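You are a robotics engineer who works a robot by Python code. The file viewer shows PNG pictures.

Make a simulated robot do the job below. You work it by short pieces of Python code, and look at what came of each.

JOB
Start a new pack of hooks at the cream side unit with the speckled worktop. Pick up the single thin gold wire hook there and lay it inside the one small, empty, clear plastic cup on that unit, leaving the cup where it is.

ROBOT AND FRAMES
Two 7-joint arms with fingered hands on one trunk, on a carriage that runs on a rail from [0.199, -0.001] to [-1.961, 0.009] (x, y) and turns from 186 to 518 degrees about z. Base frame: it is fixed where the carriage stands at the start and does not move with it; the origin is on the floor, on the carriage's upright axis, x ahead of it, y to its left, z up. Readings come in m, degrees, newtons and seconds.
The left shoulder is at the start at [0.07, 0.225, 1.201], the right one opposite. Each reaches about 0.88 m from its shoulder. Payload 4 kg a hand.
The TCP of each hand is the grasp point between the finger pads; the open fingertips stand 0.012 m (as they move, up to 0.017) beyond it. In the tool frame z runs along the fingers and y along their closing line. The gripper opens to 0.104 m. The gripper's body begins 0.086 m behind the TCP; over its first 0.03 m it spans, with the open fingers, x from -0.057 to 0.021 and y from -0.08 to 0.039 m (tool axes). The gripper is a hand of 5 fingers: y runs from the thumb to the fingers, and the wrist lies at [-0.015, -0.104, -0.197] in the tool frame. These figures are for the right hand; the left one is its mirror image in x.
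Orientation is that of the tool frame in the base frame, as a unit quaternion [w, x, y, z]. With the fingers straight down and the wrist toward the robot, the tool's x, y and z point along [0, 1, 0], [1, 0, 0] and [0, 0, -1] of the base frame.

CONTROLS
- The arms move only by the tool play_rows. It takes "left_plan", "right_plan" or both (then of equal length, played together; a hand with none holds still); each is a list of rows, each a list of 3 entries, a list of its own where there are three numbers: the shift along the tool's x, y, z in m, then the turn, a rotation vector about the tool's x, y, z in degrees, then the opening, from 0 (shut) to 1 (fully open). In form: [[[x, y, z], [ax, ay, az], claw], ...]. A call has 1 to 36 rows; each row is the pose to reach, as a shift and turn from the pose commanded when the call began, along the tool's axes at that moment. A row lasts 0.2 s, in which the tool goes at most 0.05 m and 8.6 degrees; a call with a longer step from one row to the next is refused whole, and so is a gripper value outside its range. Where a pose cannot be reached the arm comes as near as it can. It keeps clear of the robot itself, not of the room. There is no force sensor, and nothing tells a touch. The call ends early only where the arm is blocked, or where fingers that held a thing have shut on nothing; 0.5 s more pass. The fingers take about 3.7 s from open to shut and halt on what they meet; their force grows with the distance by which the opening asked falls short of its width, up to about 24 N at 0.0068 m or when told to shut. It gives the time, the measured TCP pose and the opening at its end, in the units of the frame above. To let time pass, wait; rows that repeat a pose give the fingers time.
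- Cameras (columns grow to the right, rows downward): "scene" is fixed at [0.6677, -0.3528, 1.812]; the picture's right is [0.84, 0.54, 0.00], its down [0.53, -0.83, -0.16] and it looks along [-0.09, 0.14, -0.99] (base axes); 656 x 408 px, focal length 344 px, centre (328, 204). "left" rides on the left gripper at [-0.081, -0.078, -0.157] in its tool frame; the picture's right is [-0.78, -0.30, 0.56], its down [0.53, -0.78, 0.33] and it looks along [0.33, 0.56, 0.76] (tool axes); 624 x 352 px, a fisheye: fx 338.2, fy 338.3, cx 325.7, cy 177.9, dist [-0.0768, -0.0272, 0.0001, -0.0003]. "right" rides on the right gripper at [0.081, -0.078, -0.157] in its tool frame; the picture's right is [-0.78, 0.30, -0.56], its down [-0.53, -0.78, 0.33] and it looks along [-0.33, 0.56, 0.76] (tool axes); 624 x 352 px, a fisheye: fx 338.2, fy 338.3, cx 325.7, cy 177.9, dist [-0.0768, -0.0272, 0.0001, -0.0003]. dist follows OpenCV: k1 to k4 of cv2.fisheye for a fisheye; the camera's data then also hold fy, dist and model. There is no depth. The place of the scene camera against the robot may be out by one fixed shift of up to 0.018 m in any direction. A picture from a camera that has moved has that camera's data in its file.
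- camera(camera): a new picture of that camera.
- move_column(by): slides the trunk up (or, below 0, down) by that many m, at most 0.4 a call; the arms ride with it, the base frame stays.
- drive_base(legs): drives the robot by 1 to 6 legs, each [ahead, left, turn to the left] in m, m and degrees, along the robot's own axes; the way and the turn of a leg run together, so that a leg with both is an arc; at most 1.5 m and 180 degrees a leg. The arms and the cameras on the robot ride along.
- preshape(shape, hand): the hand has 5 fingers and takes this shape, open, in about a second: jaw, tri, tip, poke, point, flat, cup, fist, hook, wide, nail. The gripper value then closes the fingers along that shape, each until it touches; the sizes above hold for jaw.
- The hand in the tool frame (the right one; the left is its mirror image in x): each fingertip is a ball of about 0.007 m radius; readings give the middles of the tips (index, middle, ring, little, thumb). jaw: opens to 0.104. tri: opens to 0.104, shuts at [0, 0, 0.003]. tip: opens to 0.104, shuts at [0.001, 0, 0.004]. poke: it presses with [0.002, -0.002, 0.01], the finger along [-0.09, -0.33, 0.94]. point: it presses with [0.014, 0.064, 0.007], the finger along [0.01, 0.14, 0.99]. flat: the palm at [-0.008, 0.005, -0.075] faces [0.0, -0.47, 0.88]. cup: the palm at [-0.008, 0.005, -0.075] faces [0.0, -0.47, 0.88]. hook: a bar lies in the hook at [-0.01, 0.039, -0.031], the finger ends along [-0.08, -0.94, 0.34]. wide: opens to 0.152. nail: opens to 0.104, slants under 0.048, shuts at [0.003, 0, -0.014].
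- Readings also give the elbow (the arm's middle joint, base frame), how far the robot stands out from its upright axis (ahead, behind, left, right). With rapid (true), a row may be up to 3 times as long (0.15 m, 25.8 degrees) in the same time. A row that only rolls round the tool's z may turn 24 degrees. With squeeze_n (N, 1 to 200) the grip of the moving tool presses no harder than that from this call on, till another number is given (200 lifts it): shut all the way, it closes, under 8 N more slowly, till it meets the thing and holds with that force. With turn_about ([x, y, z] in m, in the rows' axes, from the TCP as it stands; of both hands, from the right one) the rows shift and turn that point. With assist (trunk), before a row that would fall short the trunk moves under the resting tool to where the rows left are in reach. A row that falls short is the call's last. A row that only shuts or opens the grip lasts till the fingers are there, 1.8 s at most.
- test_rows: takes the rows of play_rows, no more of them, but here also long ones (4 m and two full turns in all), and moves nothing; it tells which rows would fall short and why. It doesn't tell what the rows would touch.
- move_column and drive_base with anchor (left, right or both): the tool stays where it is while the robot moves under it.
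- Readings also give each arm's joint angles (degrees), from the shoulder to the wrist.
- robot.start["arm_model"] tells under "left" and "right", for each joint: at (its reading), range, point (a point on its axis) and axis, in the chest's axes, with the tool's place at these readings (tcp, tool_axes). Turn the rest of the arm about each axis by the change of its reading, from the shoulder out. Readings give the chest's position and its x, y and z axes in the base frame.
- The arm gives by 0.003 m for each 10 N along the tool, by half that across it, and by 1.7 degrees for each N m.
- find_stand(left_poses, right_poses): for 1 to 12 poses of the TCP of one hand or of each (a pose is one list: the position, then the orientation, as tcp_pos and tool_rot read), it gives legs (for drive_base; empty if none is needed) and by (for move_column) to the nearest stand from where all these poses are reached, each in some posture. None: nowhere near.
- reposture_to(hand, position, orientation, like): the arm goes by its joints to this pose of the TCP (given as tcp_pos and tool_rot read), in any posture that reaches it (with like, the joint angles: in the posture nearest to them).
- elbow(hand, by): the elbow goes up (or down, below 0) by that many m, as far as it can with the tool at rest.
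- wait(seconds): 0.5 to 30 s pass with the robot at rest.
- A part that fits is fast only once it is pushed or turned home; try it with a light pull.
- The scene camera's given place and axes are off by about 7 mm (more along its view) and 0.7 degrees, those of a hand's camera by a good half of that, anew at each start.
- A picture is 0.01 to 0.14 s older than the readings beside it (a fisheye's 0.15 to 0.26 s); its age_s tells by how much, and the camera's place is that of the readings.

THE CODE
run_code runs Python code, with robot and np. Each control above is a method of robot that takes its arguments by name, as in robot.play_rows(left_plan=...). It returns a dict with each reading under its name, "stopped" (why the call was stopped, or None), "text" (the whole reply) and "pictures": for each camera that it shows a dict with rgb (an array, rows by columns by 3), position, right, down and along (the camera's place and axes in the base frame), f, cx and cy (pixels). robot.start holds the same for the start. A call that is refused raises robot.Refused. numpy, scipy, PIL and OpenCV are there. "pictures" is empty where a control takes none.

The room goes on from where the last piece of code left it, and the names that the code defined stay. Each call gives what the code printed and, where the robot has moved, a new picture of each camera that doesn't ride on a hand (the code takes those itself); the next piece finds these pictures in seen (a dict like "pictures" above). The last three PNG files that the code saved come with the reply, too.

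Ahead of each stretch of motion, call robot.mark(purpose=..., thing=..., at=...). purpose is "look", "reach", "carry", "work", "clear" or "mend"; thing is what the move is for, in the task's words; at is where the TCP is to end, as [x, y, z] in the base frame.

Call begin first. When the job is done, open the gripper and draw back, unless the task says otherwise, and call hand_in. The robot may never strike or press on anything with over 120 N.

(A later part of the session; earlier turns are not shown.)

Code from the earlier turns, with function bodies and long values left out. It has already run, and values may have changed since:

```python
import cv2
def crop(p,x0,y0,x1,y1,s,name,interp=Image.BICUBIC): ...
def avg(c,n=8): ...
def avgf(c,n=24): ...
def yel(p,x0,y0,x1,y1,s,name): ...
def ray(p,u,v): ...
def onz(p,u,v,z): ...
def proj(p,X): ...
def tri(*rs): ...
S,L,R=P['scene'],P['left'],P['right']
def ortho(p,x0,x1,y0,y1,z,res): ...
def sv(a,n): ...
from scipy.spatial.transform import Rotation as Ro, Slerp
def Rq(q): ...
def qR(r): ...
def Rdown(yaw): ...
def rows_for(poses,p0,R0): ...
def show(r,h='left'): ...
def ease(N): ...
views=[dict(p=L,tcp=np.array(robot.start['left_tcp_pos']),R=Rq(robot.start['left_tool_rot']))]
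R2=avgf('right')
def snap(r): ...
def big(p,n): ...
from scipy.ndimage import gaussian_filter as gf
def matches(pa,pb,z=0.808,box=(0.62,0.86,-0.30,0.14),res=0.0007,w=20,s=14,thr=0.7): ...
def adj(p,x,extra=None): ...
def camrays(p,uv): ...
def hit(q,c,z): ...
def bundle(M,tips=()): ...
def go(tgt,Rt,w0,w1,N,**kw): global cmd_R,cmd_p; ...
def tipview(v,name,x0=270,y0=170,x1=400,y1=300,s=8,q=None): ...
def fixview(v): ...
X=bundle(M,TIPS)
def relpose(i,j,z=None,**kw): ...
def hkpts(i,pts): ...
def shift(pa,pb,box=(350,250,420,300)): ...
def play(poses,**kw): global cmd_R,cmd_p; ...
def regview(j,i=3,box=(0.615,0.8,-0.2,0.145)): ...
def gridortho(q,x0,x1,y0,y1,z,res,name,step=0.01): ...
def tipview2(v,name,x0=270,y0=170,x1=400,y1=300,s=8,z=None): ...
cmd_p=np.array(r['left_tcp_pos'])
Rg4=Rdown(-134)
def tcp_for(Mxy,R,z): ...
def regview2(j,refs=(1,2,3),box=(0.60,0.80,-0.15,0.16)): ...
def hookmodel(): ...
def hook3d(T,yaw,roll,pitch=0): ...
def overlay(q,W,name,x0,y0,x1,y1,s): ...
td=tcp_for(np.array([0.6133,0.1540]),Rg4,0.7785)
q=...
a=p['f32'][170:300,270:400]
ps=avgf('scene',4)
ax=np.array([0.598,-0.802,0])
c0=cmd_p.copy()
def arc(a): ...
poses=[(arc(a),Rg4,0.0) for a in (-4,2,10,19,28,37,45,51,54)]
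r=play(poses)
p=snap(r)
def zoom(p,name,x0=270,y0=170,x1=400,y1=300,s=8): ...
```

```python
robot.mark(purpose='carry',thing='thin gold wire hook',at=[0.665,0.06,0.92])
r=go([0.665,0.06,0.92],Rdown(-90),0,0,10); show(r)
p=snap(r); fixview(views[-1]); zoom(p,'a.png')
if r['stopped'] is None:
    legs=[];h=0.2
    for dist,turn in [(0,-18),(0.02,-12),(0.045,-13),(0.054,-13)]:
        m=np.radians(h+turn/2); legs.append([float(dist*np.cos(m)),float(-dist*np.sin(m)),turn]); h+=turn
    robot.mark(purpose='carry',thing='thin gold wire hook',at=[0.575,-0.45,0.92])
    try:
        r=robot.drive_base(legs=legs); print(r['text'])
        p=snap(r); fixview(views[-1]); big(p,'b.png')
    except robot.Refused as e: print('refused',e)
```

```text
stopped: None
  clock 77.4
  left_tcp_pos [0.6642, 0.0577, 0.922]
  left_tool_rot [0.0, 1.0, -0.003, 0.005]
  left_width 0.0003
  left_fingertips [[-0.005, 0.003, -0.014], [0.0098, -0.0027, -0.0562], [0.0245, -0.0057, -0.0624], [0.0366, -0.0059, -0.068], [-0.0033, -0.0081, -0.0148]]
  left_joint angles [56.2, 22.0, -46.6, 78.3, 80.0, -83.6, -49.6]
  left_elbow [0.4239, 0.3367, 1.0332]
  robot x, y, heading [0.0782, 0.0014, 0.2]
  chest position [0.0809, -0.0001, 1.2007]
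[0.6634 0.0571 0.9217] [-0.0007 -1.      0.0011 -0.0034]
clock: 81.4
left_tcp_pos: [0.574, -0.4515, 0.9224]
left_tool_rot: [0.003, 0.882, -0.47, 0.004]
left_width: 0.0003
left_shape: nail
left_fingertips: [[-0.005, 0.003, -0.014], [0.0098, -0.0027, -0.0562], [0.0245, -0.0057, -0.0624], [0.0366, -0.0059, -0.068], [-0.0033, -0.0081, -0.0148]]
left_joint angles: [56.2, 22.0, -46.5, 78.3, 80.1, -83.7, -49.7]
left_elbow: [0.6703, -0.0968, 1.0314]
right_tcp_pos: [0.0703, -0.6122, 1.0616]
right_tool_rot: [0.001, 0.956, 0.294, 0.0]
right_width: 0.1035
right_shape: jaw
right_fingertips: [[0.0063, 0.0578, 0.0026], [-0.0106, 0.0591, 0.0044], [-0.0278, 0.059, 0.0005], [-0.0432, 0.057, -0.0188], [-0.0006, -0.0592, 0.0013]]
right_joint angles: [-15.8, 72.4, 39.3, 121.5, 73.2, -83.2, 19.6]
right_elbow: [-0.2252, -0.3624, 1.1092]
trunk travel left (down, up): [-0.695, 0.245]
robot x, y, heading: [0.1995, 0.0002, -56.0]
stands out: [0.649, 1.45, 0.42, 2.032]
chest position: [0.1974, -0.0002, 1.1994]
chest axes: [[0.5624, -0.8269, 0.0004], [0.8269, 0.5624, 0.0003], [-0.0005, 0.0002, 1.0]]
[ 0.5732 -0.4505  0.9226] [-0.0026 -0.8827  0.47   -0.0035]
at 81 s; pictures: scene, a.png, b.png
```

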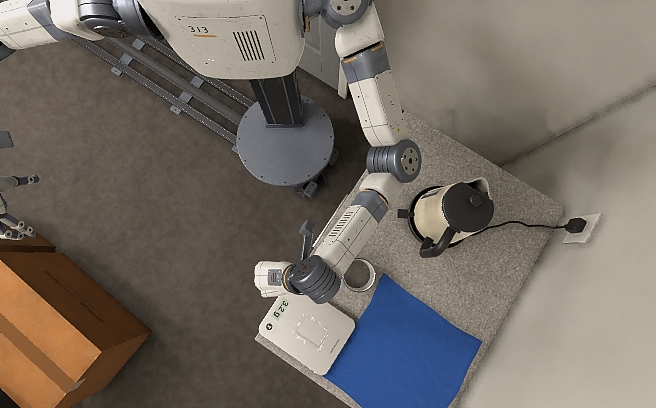

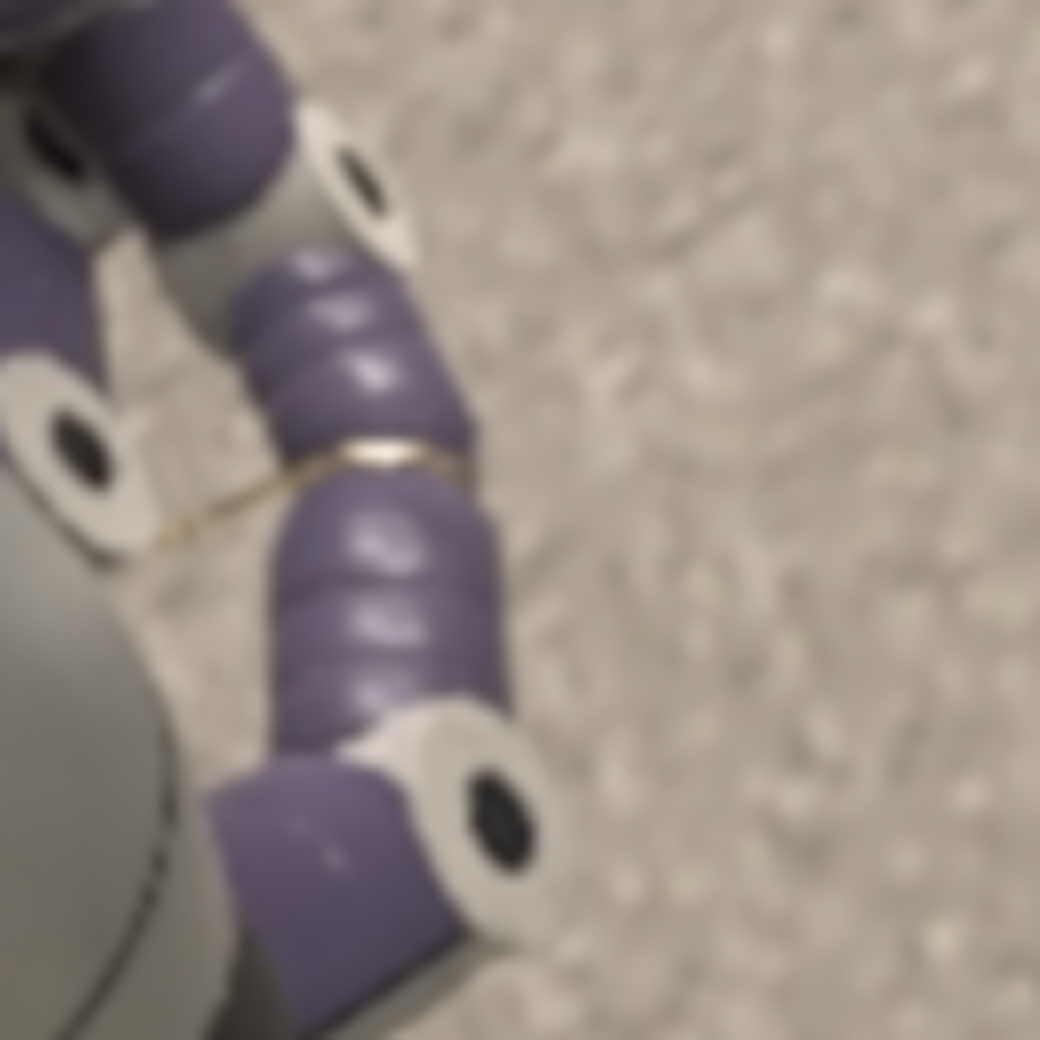

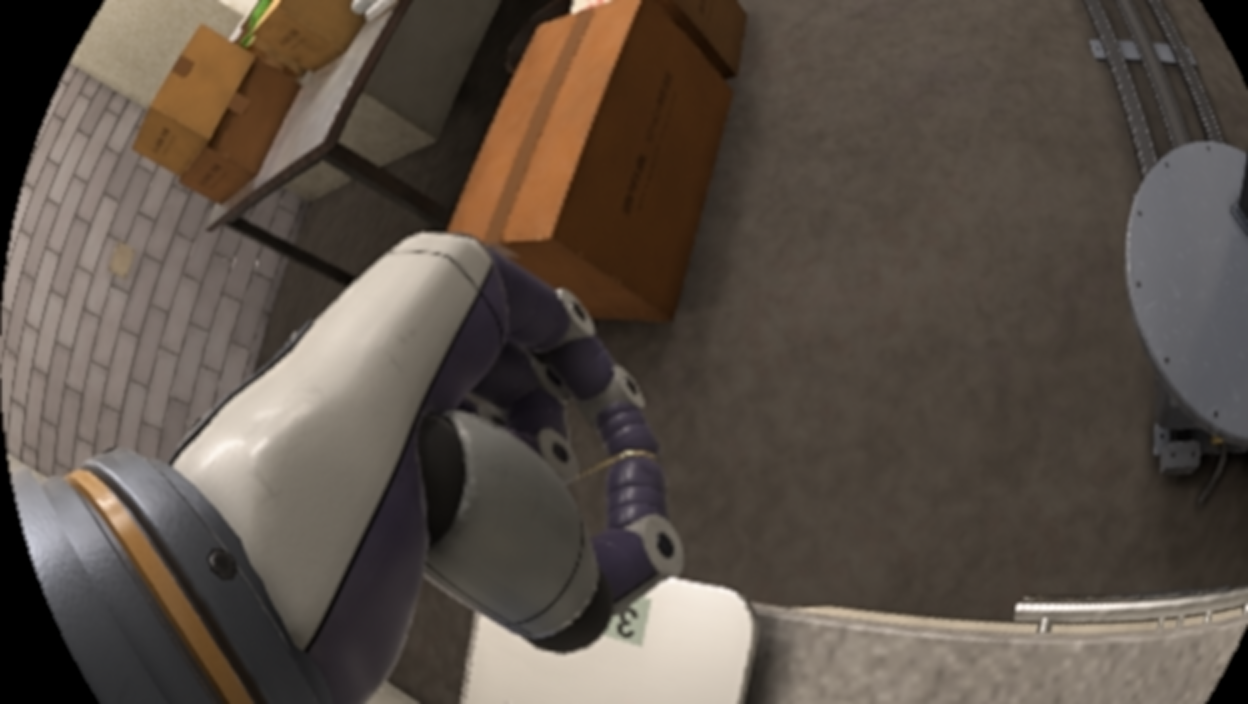

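```python
cmd_p=np.array([0.5736,-0.451,0.9205]); cmd_R=Rdown(-146)
robot.mark(purpose='carry',thing='thin gold wire hook',at=[0.717,-0.54,0.885])
r=go([0.717,-0.54,0.885],Rdown(-82),0,0,13); show(r)
p=snap(r); fixview(views[-1]); big(p,'a.png')
v=views[-1]; v['q']=adj(p,X[1:7]); v['t3']=v['tcp']; v['R3']=v['R']; q=v['q']
gridortho(q,0.61,0.83,-0.65,-0.43,0.826,0.0002,'b.png',step=0.02)
```

```text
stopped: None
  clock 84.4
  left_tcp_pos [0.7173, -0.541, 0.8881]
  left_tool_rot [0.006, 0.998, 0.068, -0.001]
  left_width 0.0003
  left_fingertips [[-0.005, 0.003, -0.014], [0.0098, -0.0027, -0.0562], [0.0245, -0.0057, -0.0624], [0.0366, -0.0059, -0.068], [-0.0033, -0.0081, -0.0148]]
  left_joint angles [58.5, 17.3, -44.6, 59.8, 46.6, -62.8, -0.6]
  left_elbow [0.6616, -0.1209, 1.0386]
  robot x, y, heading [0.1998, 0.0002, -56.0]
  chest position [0.1972, -0.0011, 1.1999]
[ 0.7163 -0.5408  0.8878] [-0.0056 -0.9977 -0.0672  0.    ]
at 84 s; pictures: scene, a.png, b.png
```

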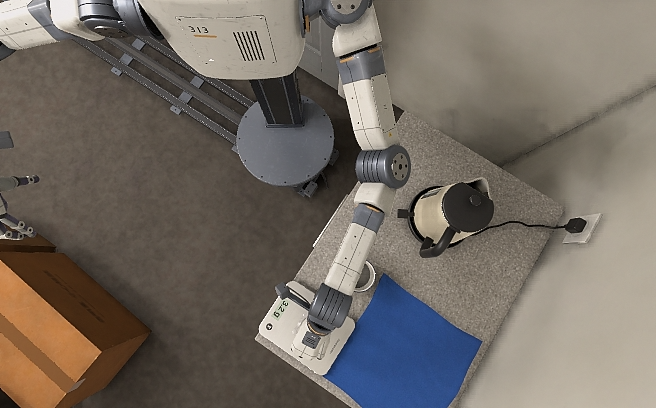

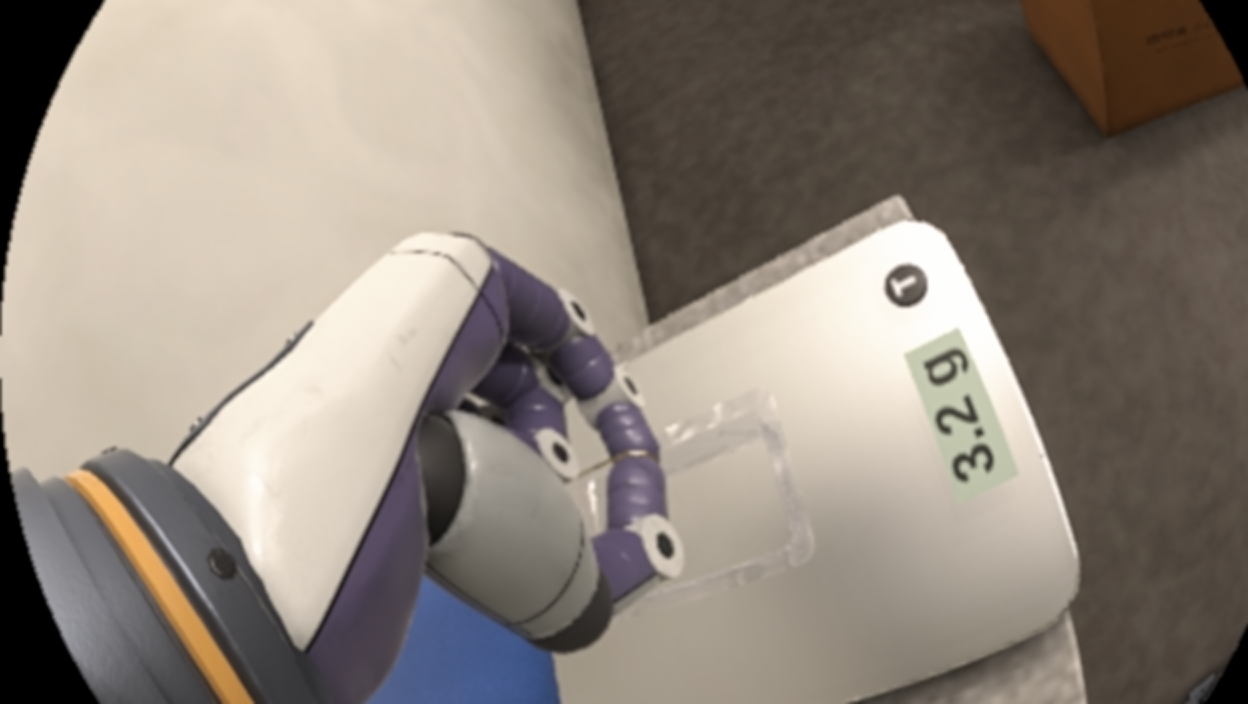

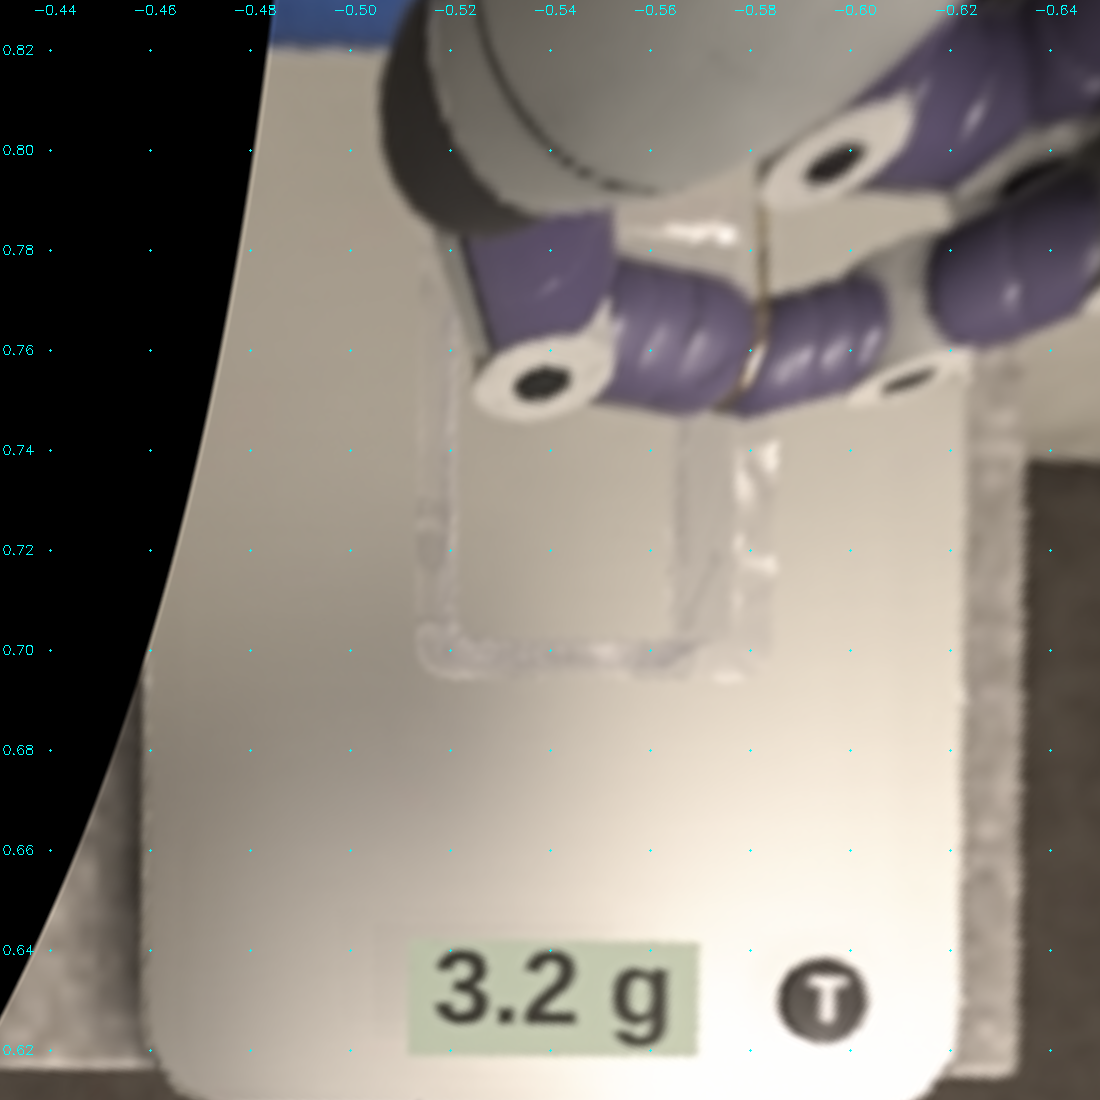

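```python
print(q['position'])
uvT=proj(q,[0.630,-0.5945,0.826])
print('T',tri(ray(q,*uvT),ray(R2,334,244.7)),tri(ray(q,*uvT),ray(R,348.5,200.5)))
print('disp corner',tri(ray(q,*proj(q,[0.619,-0.5115,0.826])),ray(adj(views[-2]['p'],X[1:7]),325,300)))
def enh(o):
    g=o.mean(2); d=o-gf(g,25)[...,None]; return np.clip(128+6*(d-np.median(d,(0,1))),0,255)
box=(0.675,0.815,-0.60,-0.49)
tl=[]
for qq in (q,R2,S):
    o=enh(ortho(qq,*box,0.826,0.00022)).astype(np.uint8).copy()
    for x in np.arange(0.68,0.815,0.02): cv2.putText(o,'%.2f-'%x,(2,int((0.815-x)/0.00022)+4),0,0.45,(0,255,255),1)
    for y in np.arange(-0.58,-0.49,0.02): cv2.line(o,(int((-0.49-y)/0.00022),0),(int((-0.49-y)/0.00022),12),(0,255,255))
    tl.append(o)
sv(np.hstack(tl),'a.png'); print(R2['position'])
side=[vv for vv in views if abs(vv['tcp'][0]-0.637)<0.001 and abs(vv['tcp'][1]-0.1213)<0.001][0]
qs=side['q']; W=[[x,y,z] for z in (0.826,0.836,0.846) for x in (0.69,0.776) for y in (-0.51,-0.575)]
overlay(qs,W,'b.png',65,120,125,200,12)
```

```text
[ 0.6238 -0.4694  1.0472]
T (array([ 0.6298, -0.5902,  0.83  ]), [0.0017, 0.0017]) (array([ 0.6298, -0.5883,  0.8321]), [0.0024, 0.0024])
disp corner (array([ 0.6192, -0.5127,  0.8193]), [0.0004, 0.0004])
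[ 0.4362 -0.3684  1.217 ]
at 84 s; pictures: a.png, b.png
```

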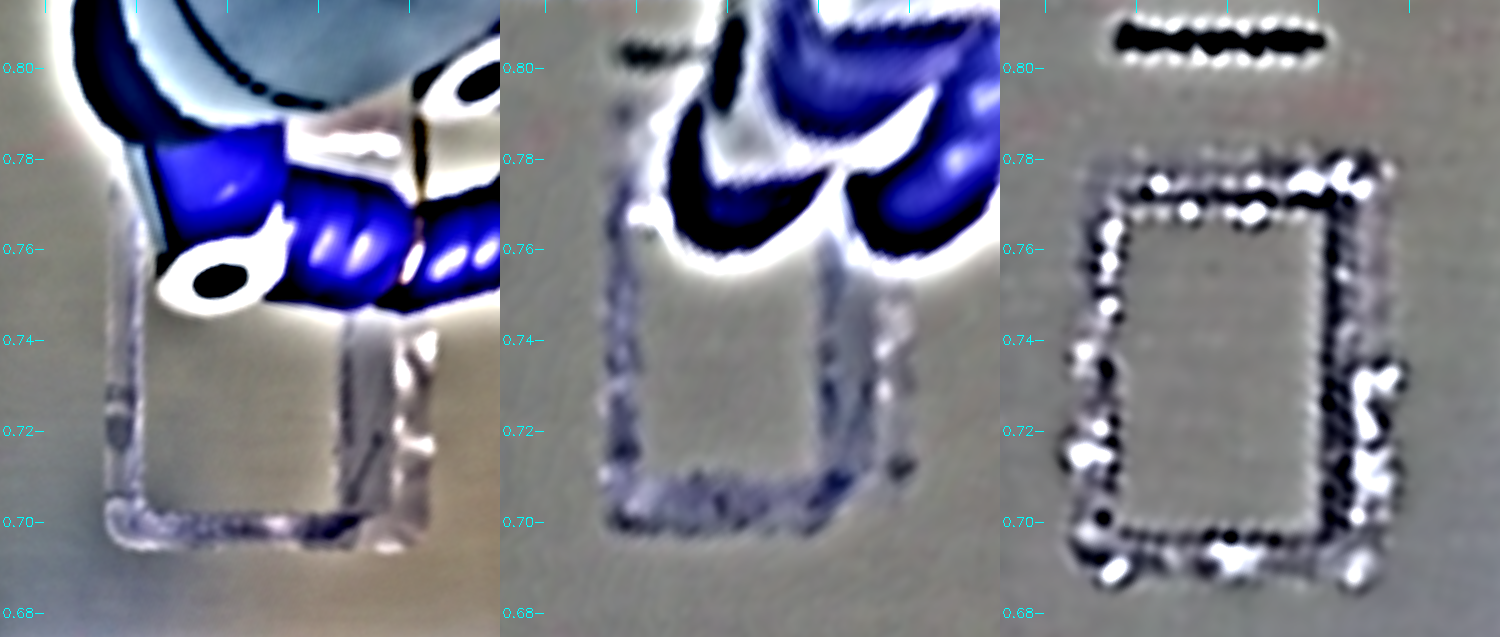

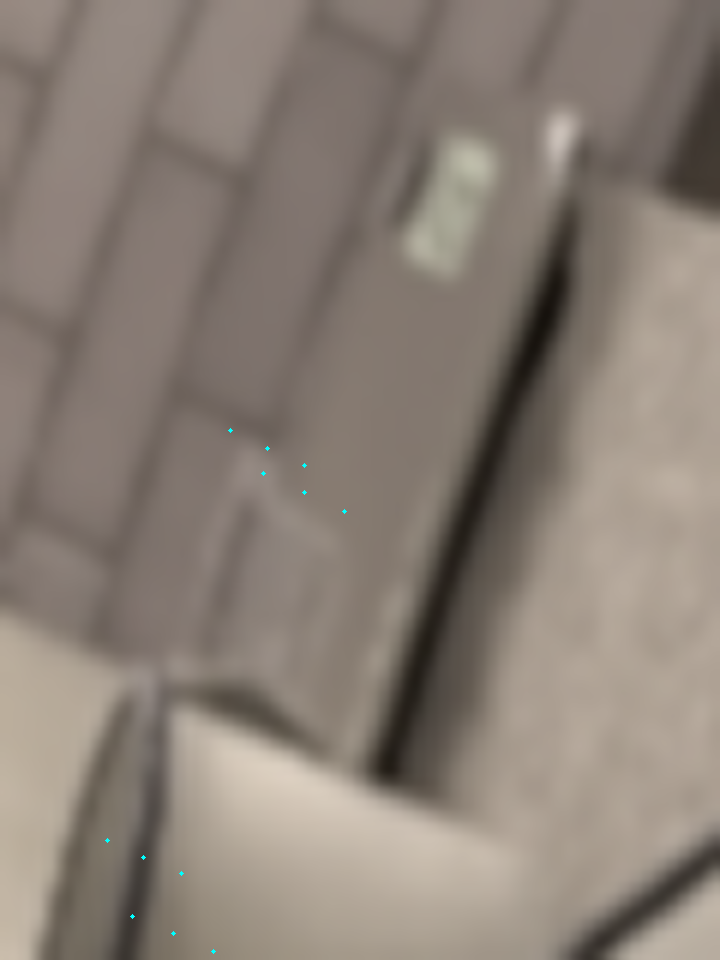

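```python
neck=np.array([-0.004,-0.0025,-0.0144]); OFF=np.array([-0.0002,-0.0009,0.003])
Rp=Ro.from_euler('y',22,degrees=True)*Rdown(-82)
def tcp_neck(N,R): return np.array(N)-R.apply(neck)-OFF
t1=tcp_neck([0.708,-0.5415,0.870],Rp); t2=tcp_neck([0.708,-0.5415,0.852],Rp)
txt=robot.test_rows(left_plan=rows_for([(t1,Rp,0),(t2,Rp,0)],cmd_p,cmd_R))['text'];print(txt)
if 'every row' in txt:
    robot.mark(purpose='carry',thing='thin gold wire hook',at=[float(v) for v in t2])
    r=go(t1,Rp,0,0,7); show(r)
    p=snap(r); fixview(views[-1]); big(p,'a.png')
    v=views[-1]; v['q']=adj(p,X[1:7]); v['t3']=v['tcp']; v['R3']=v['R']; q=v['q']
    print('neck',v['tcp']+v['R'].apply(neck),q['position'])
    gridortho(q,0.61,0.83,-0.65,-0.43,0.826,0.0002,'b.png',step=0.02)
    box=(0.675,0.795,-0.60,-0.49)
    sv(np.hstack([enh(ortho(qq,*box,0.847,0.0002)) for qq in (views[-2]['q'],q)]),'c.png')
```

```text
every row is in reach
left fingertips at the last pose, as now bent (base frame): [[0.708, -0.547, 0.851], [0.736, -0.539, 0.886], [0.753, -0.534, 0.886], [0.766, -0.532, 0.887], [0.709, -0.537, 0.852]]
stopped: None
  clock 86.5
  left_tcp_pos [0.7046, -0.543, 0.8543]
  left_tool_rot [-0.008, 0.98, 0.067, -0.189]
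  left_width 0.0003
  left_fingertips [[-0.005, 0.003, -0.014], [0.0098, -0.0027, -0.0562], [0.0245, -0.0057, -0.0624], [0.0366, -0.0059, -0.068], [-0.0033, -0.0081, -0.0148]]
  left_joint angles [60.5, 11.6, -34.9, 37.1, 65.4, -63.0, -16.1]
  left_elbow [0.6384, -0.1483, 1.0506]
  robot x, y, heading [0.1998, 0.0002, -56.0]
  chest position [0.1971, -0.0012, 1.1999]
[ 0.7062 -0.5437  0.8548] [ 0.0071 -0.9797 -0.0674  0.1889]
neck [ 0.7076 -0.5416  0.8698] [ 0.6795 -0.4723  1.0372]
at 87 s; pictures: scene, a.png, b.png, c.png
```

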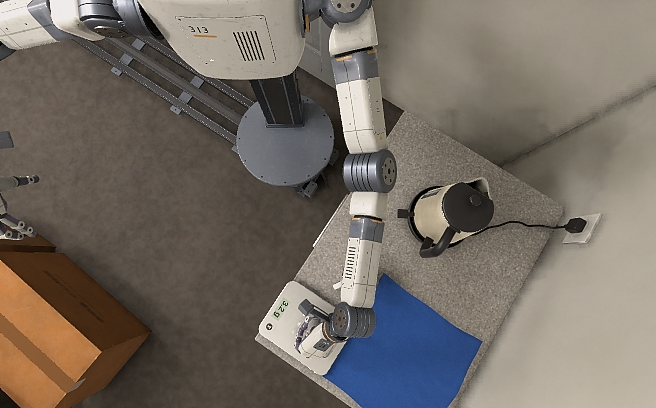

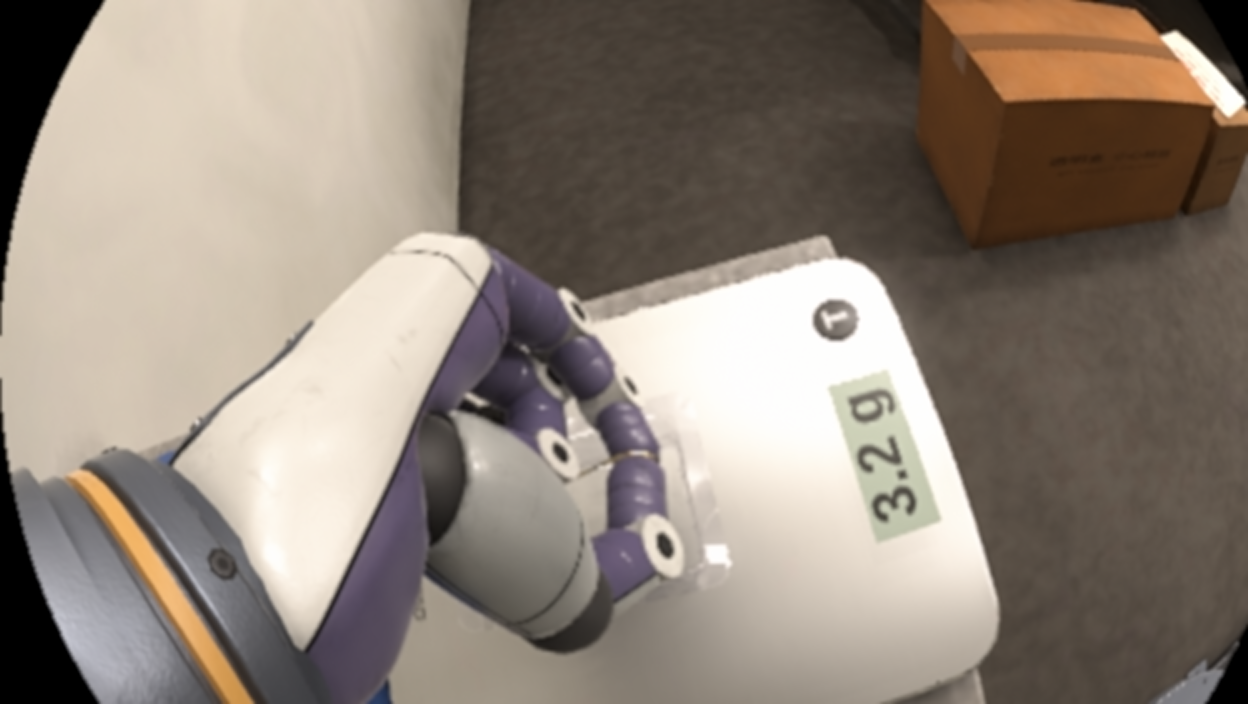

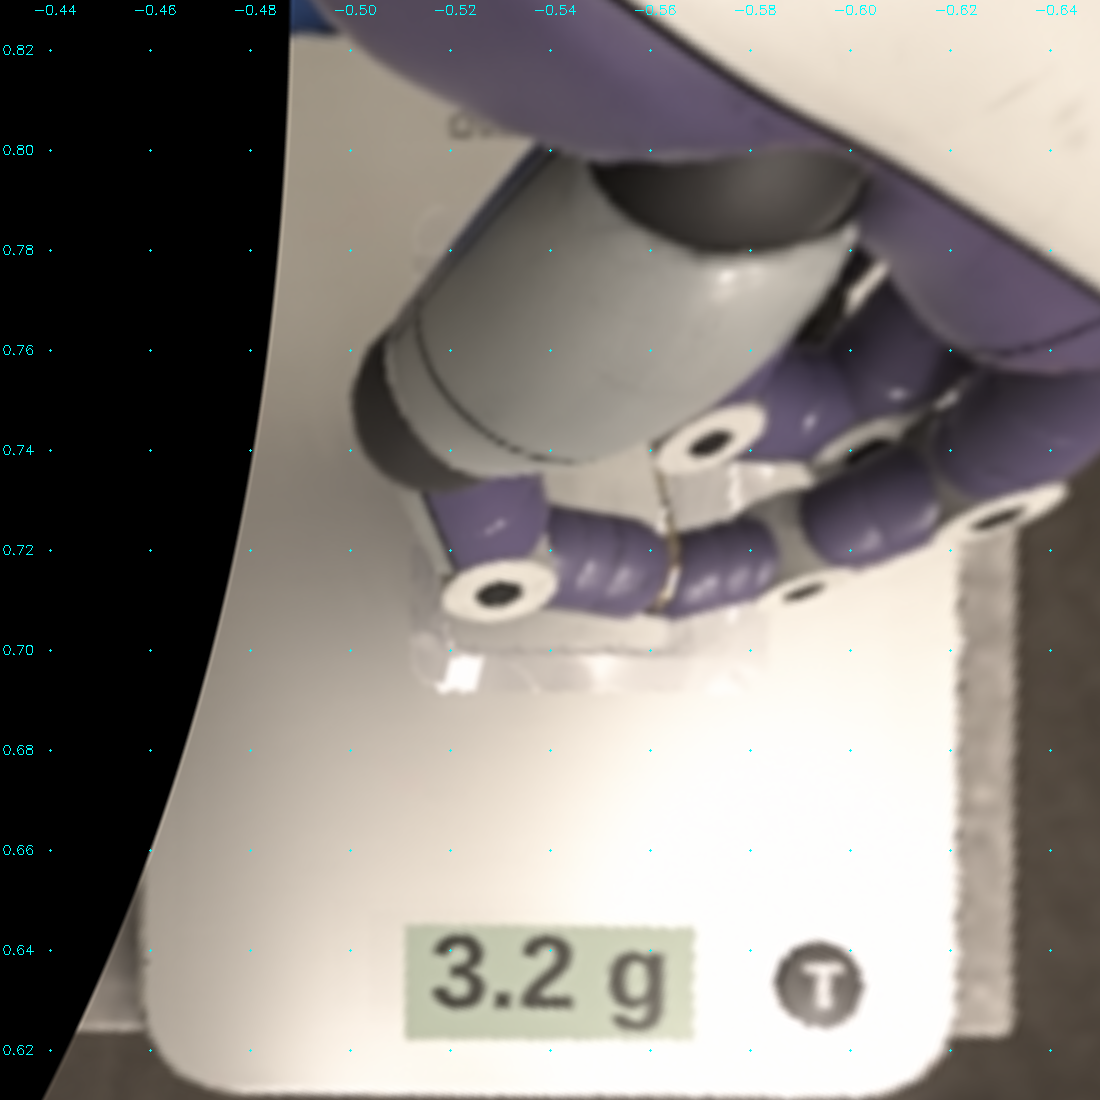

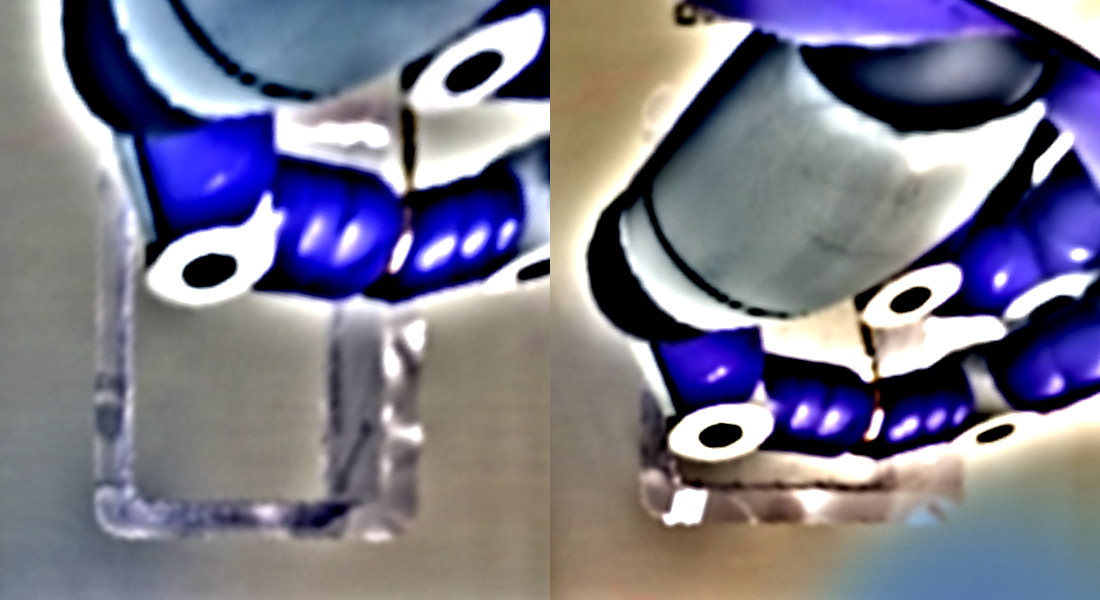

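```python
t2=tcp_neck([0.7101,-0.541,0.8515],Rp)
robot.mark(purpose='carry',thing='thin gold wire hook',at=[float(v) for v in t2])
r=go(t2,Rp,0,0,6); show(r)
p=snap(r); fixview(views[-1]); big(p,'a.png')
v=views[-1]; v['q']=adj(p,X[1:7]); v['t3']=v['tcp']; v['R3']=v['R']; q=v['q']
print('neck',v['tcp']+v['R'].apply(neck),q['position'])
gridortho(q,0.61,0.83,-0.65,-0.43,0.826,0.0002,'b.png',step=0.02)
```

```text
stopped: None
  clock 88.1
  left_tcp_pos [0.7107, -0.5433, 0.8361]
  left_tool_rot [-0.008, 0.98, 0.067, -0.189]
  left_width 0.0003
  left_fingertips [[-0.005, 0.003, -0.014], [0.0098, -0.0027, -0.0562], [0.0245, -0.0057, -0.0624], [0.0366, -0.0059, -0.068], [-0.0033, -0.0081, -0.0148]]
  left_joint angles [60.8, 10.3, -34.1, 32.0, 66.2, -61.1, -20.2]
  left_elbow [0.6325, -0.1535, 1.0519]
  robot x, y, heading [0.1998, 0.0002, -56.0]
  chest position [0.1972, -0.0013, 1.1999]
[ 0.7102 -0.5429  0.8372] [ 0.0068 -0.9795 -0.0674  0.1896]
neck [ 0.7115 -0.5408  0.8521] [ 0.6837 -0.4714  1.0195]
at 88 s; pictures: scene, a.png, b.png
```

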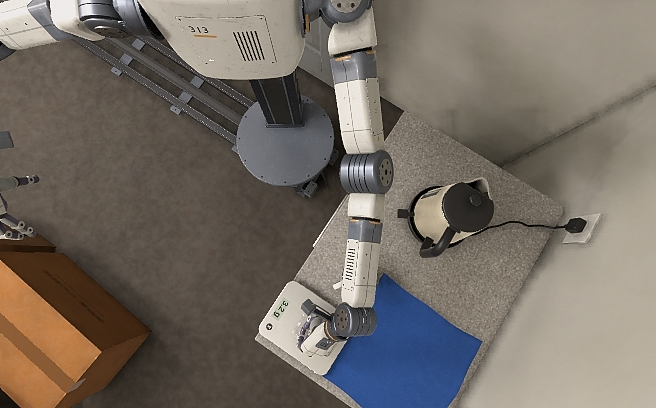

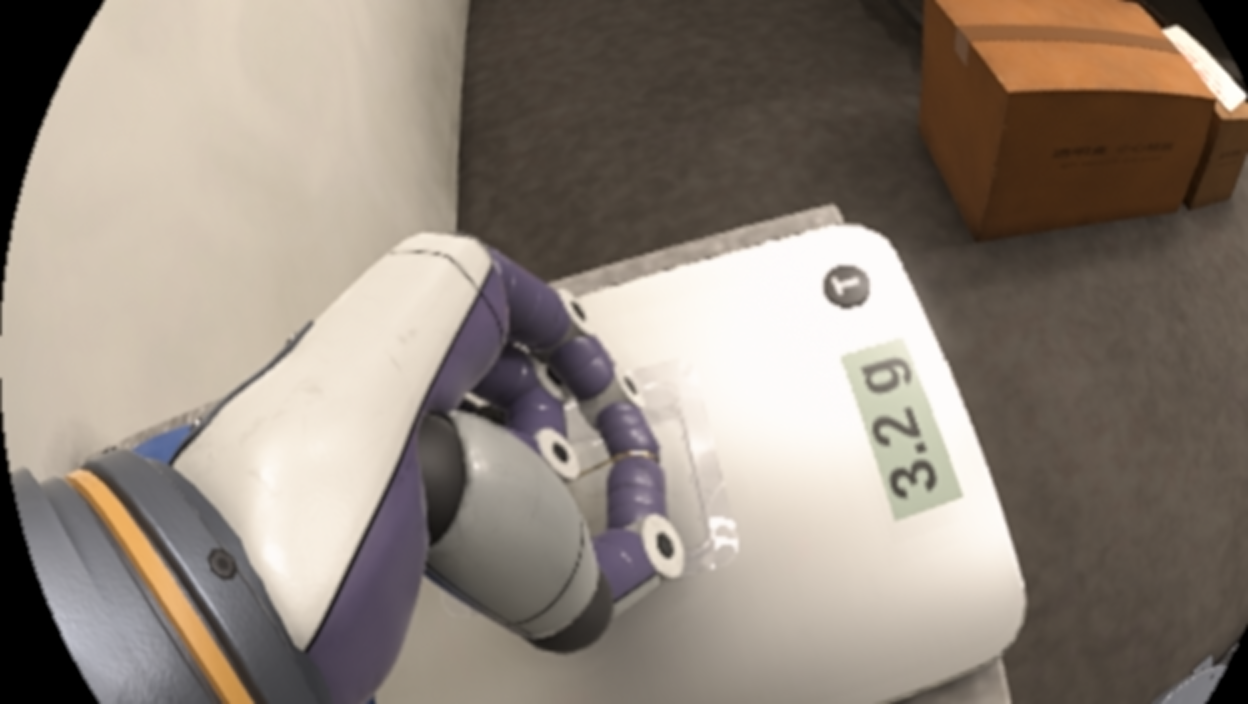

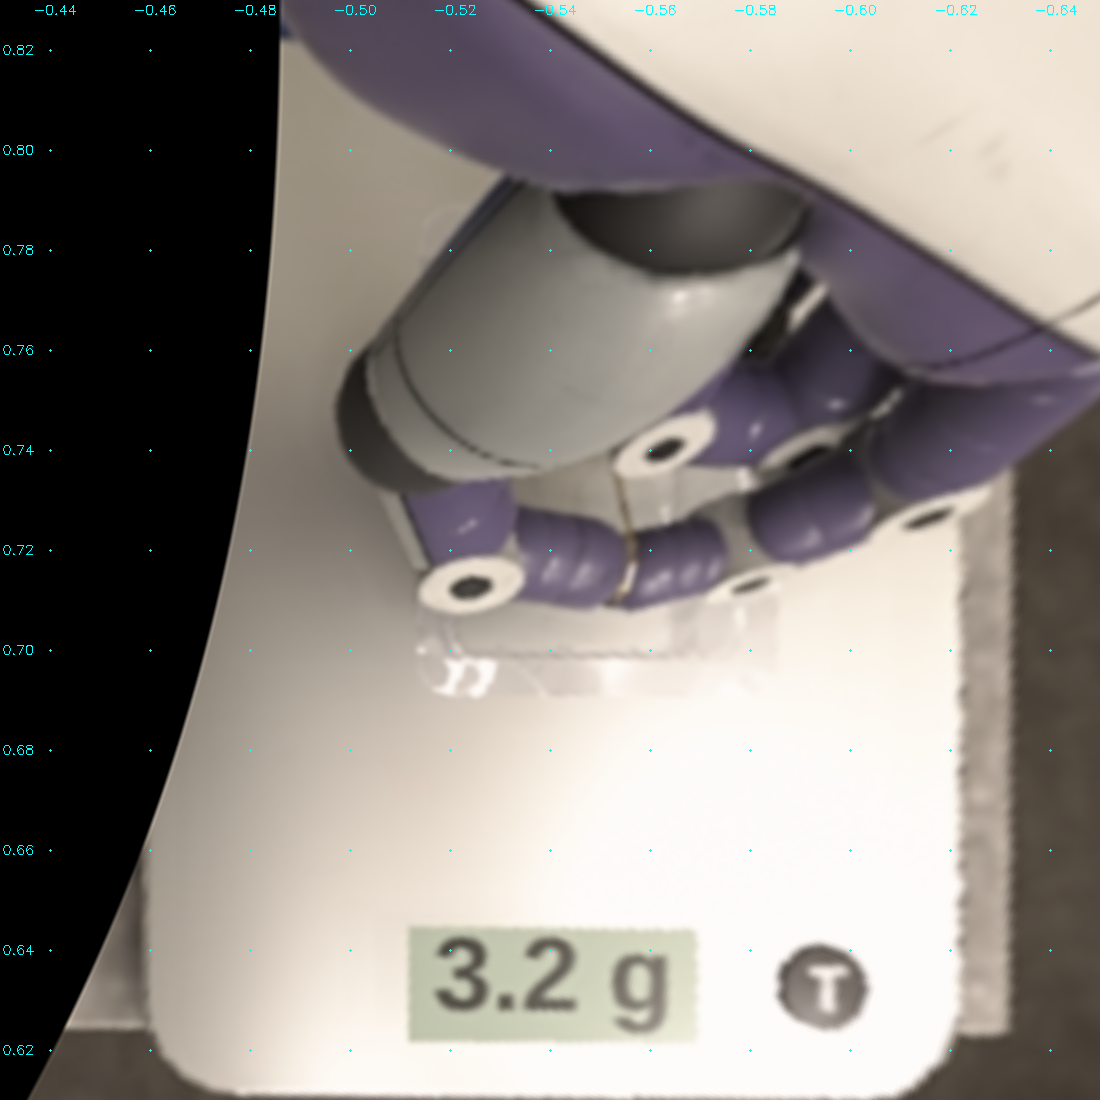

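```python
robot.mark(purpose='clear',thing='thin gold wire hook',at=[float(v) for v in cmd_p+np.array([0,0,0.012])])
r=play([(cmd_p+np.array([-0.0007,0,z]),Rp,w) for z,w in [(0.0003,0.05),(0.0008,0.10),(0.0014,0.14),(0.002,0.17),(0.004,0.17),(0.008,0.17),(0.012,0.17)]]); show(r)
p=snap(r); fixview(views[-1]); big(p,'a.png'); zoom(p,'b.png')
```

```text
stopped: None
  clock 90.5
  left_tcp_pos [0.7086, -0.5433, 0.8491]
  left_tool_rot [-0.008, 0.98, 0.067, -0.189]
  left_width 0.018
  left_fingertips [[-0.0033, 0.0157, -0.0143], [0.0084, -0.0038, -0.0466], [0.0244, -0.0063, -0.0562], [0.0361, -0.0081, -0.0614], [-0.0018, -0.0168, -0.0154]]
  left_joint angles [60.6, 11.2, -34.4, 35.4, 65.4, -62.5, -17.5]
  left_elbow [0.6395, -0.1467, 1.0483]
  robot x, y, heading [0.1998, 0.0002, -56.0]
  chest position [0.1971, -0.0012, 1.1999]
[ 0.7091 -0.5429  0.8495] [ 0.0067 -0.9797 -0.0683  0.1884]
at 91 s; pictures: scene, a.png, b.png
```

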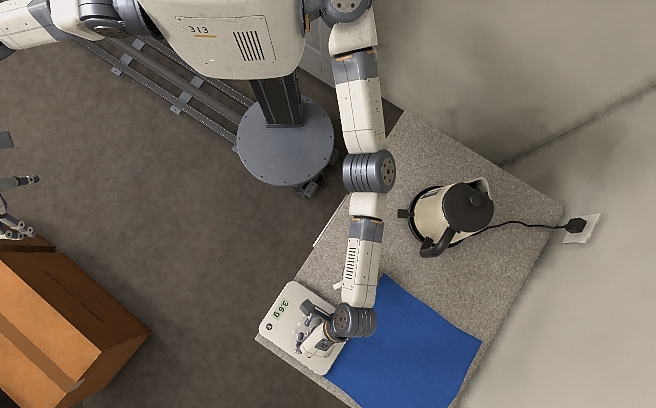

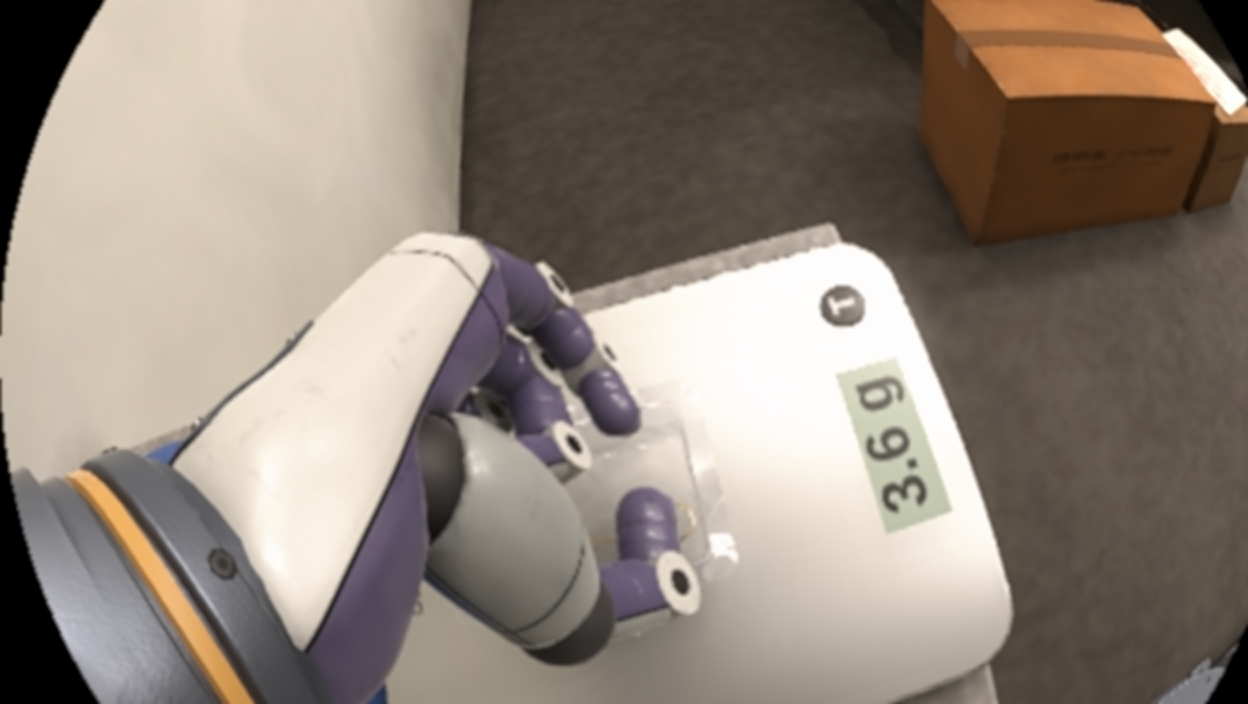

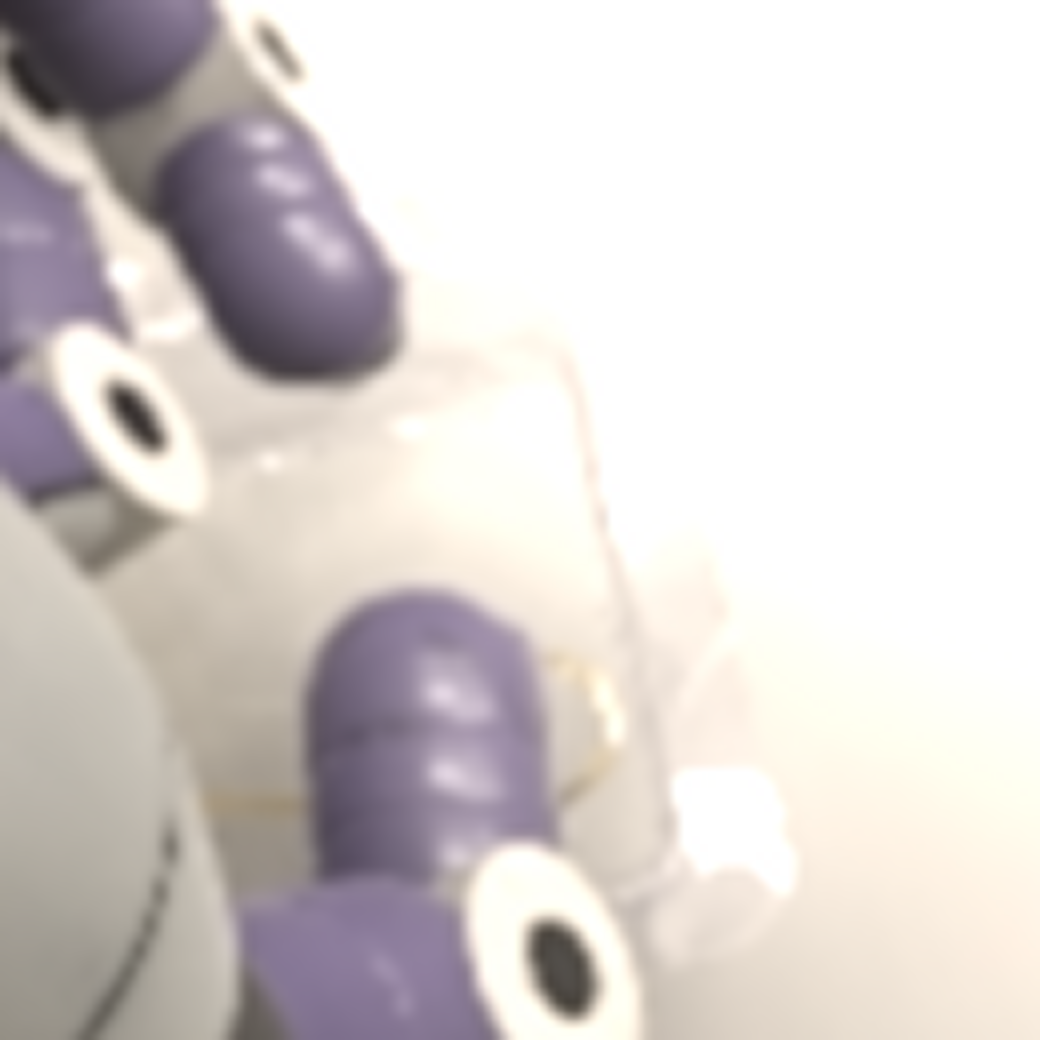

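```python
robot.mark(purpose='clear',thing='thin gold wire hook',at=[0.695,-0.535,1.0])
r=go([0.695,-0.535,1.0],Rdown(-82),0.17,1.0,16); show(r)
p=snap(r); fixview(views[-1]); big(p,'a.png'); q=adj(p,X[1:7])
gridortho(q,0.61,0.83,-0.65,-0.43,0.826,0.0002,'b.png',step=0.02)
ps=avgf('scene',4)
sv(cv2.resize(np.hstack([S['f32'][160:408,245:545],ps['f32'][160:408,245:545]]),None,fx=2.5,fy=2.5,interpolation=cv2.INTER_CUBIC),'c.png')
```

```text
stopped: None
  clock 94.1
  left_tcp_pos [0.696, -0.535, 1.0038]
  left_tool_rot [0.004, 0.997, 0.071, 0.001]
  left_width 0.0963
  left_fingertips [[0.0, 0.0569, 0.0025], [0.0084, -0.0038, -0.0466], [0.0244, -0.0063, -0.0562], [0.0361, -0.0081, -0.0614], [0.0017, -0.0585, 0.0015]]
  left_joint angles [66.4, 18.7, -44.2, 69.4, 48.1, -76.3, 6.8]
  left_elbow [0.6723, -0.13, 1.0827]
  robot x, y, heading [0.1998, 0.0002, -56.0]
  chest position [0.1981, -0.001, 1.2017]
[ 0.6947 -0.5353  1.0033] [-0.0043 -0.9975 -0.0707 -0.0007]
at 97 s; pictures: scene, a.png, b.png, c.png
```

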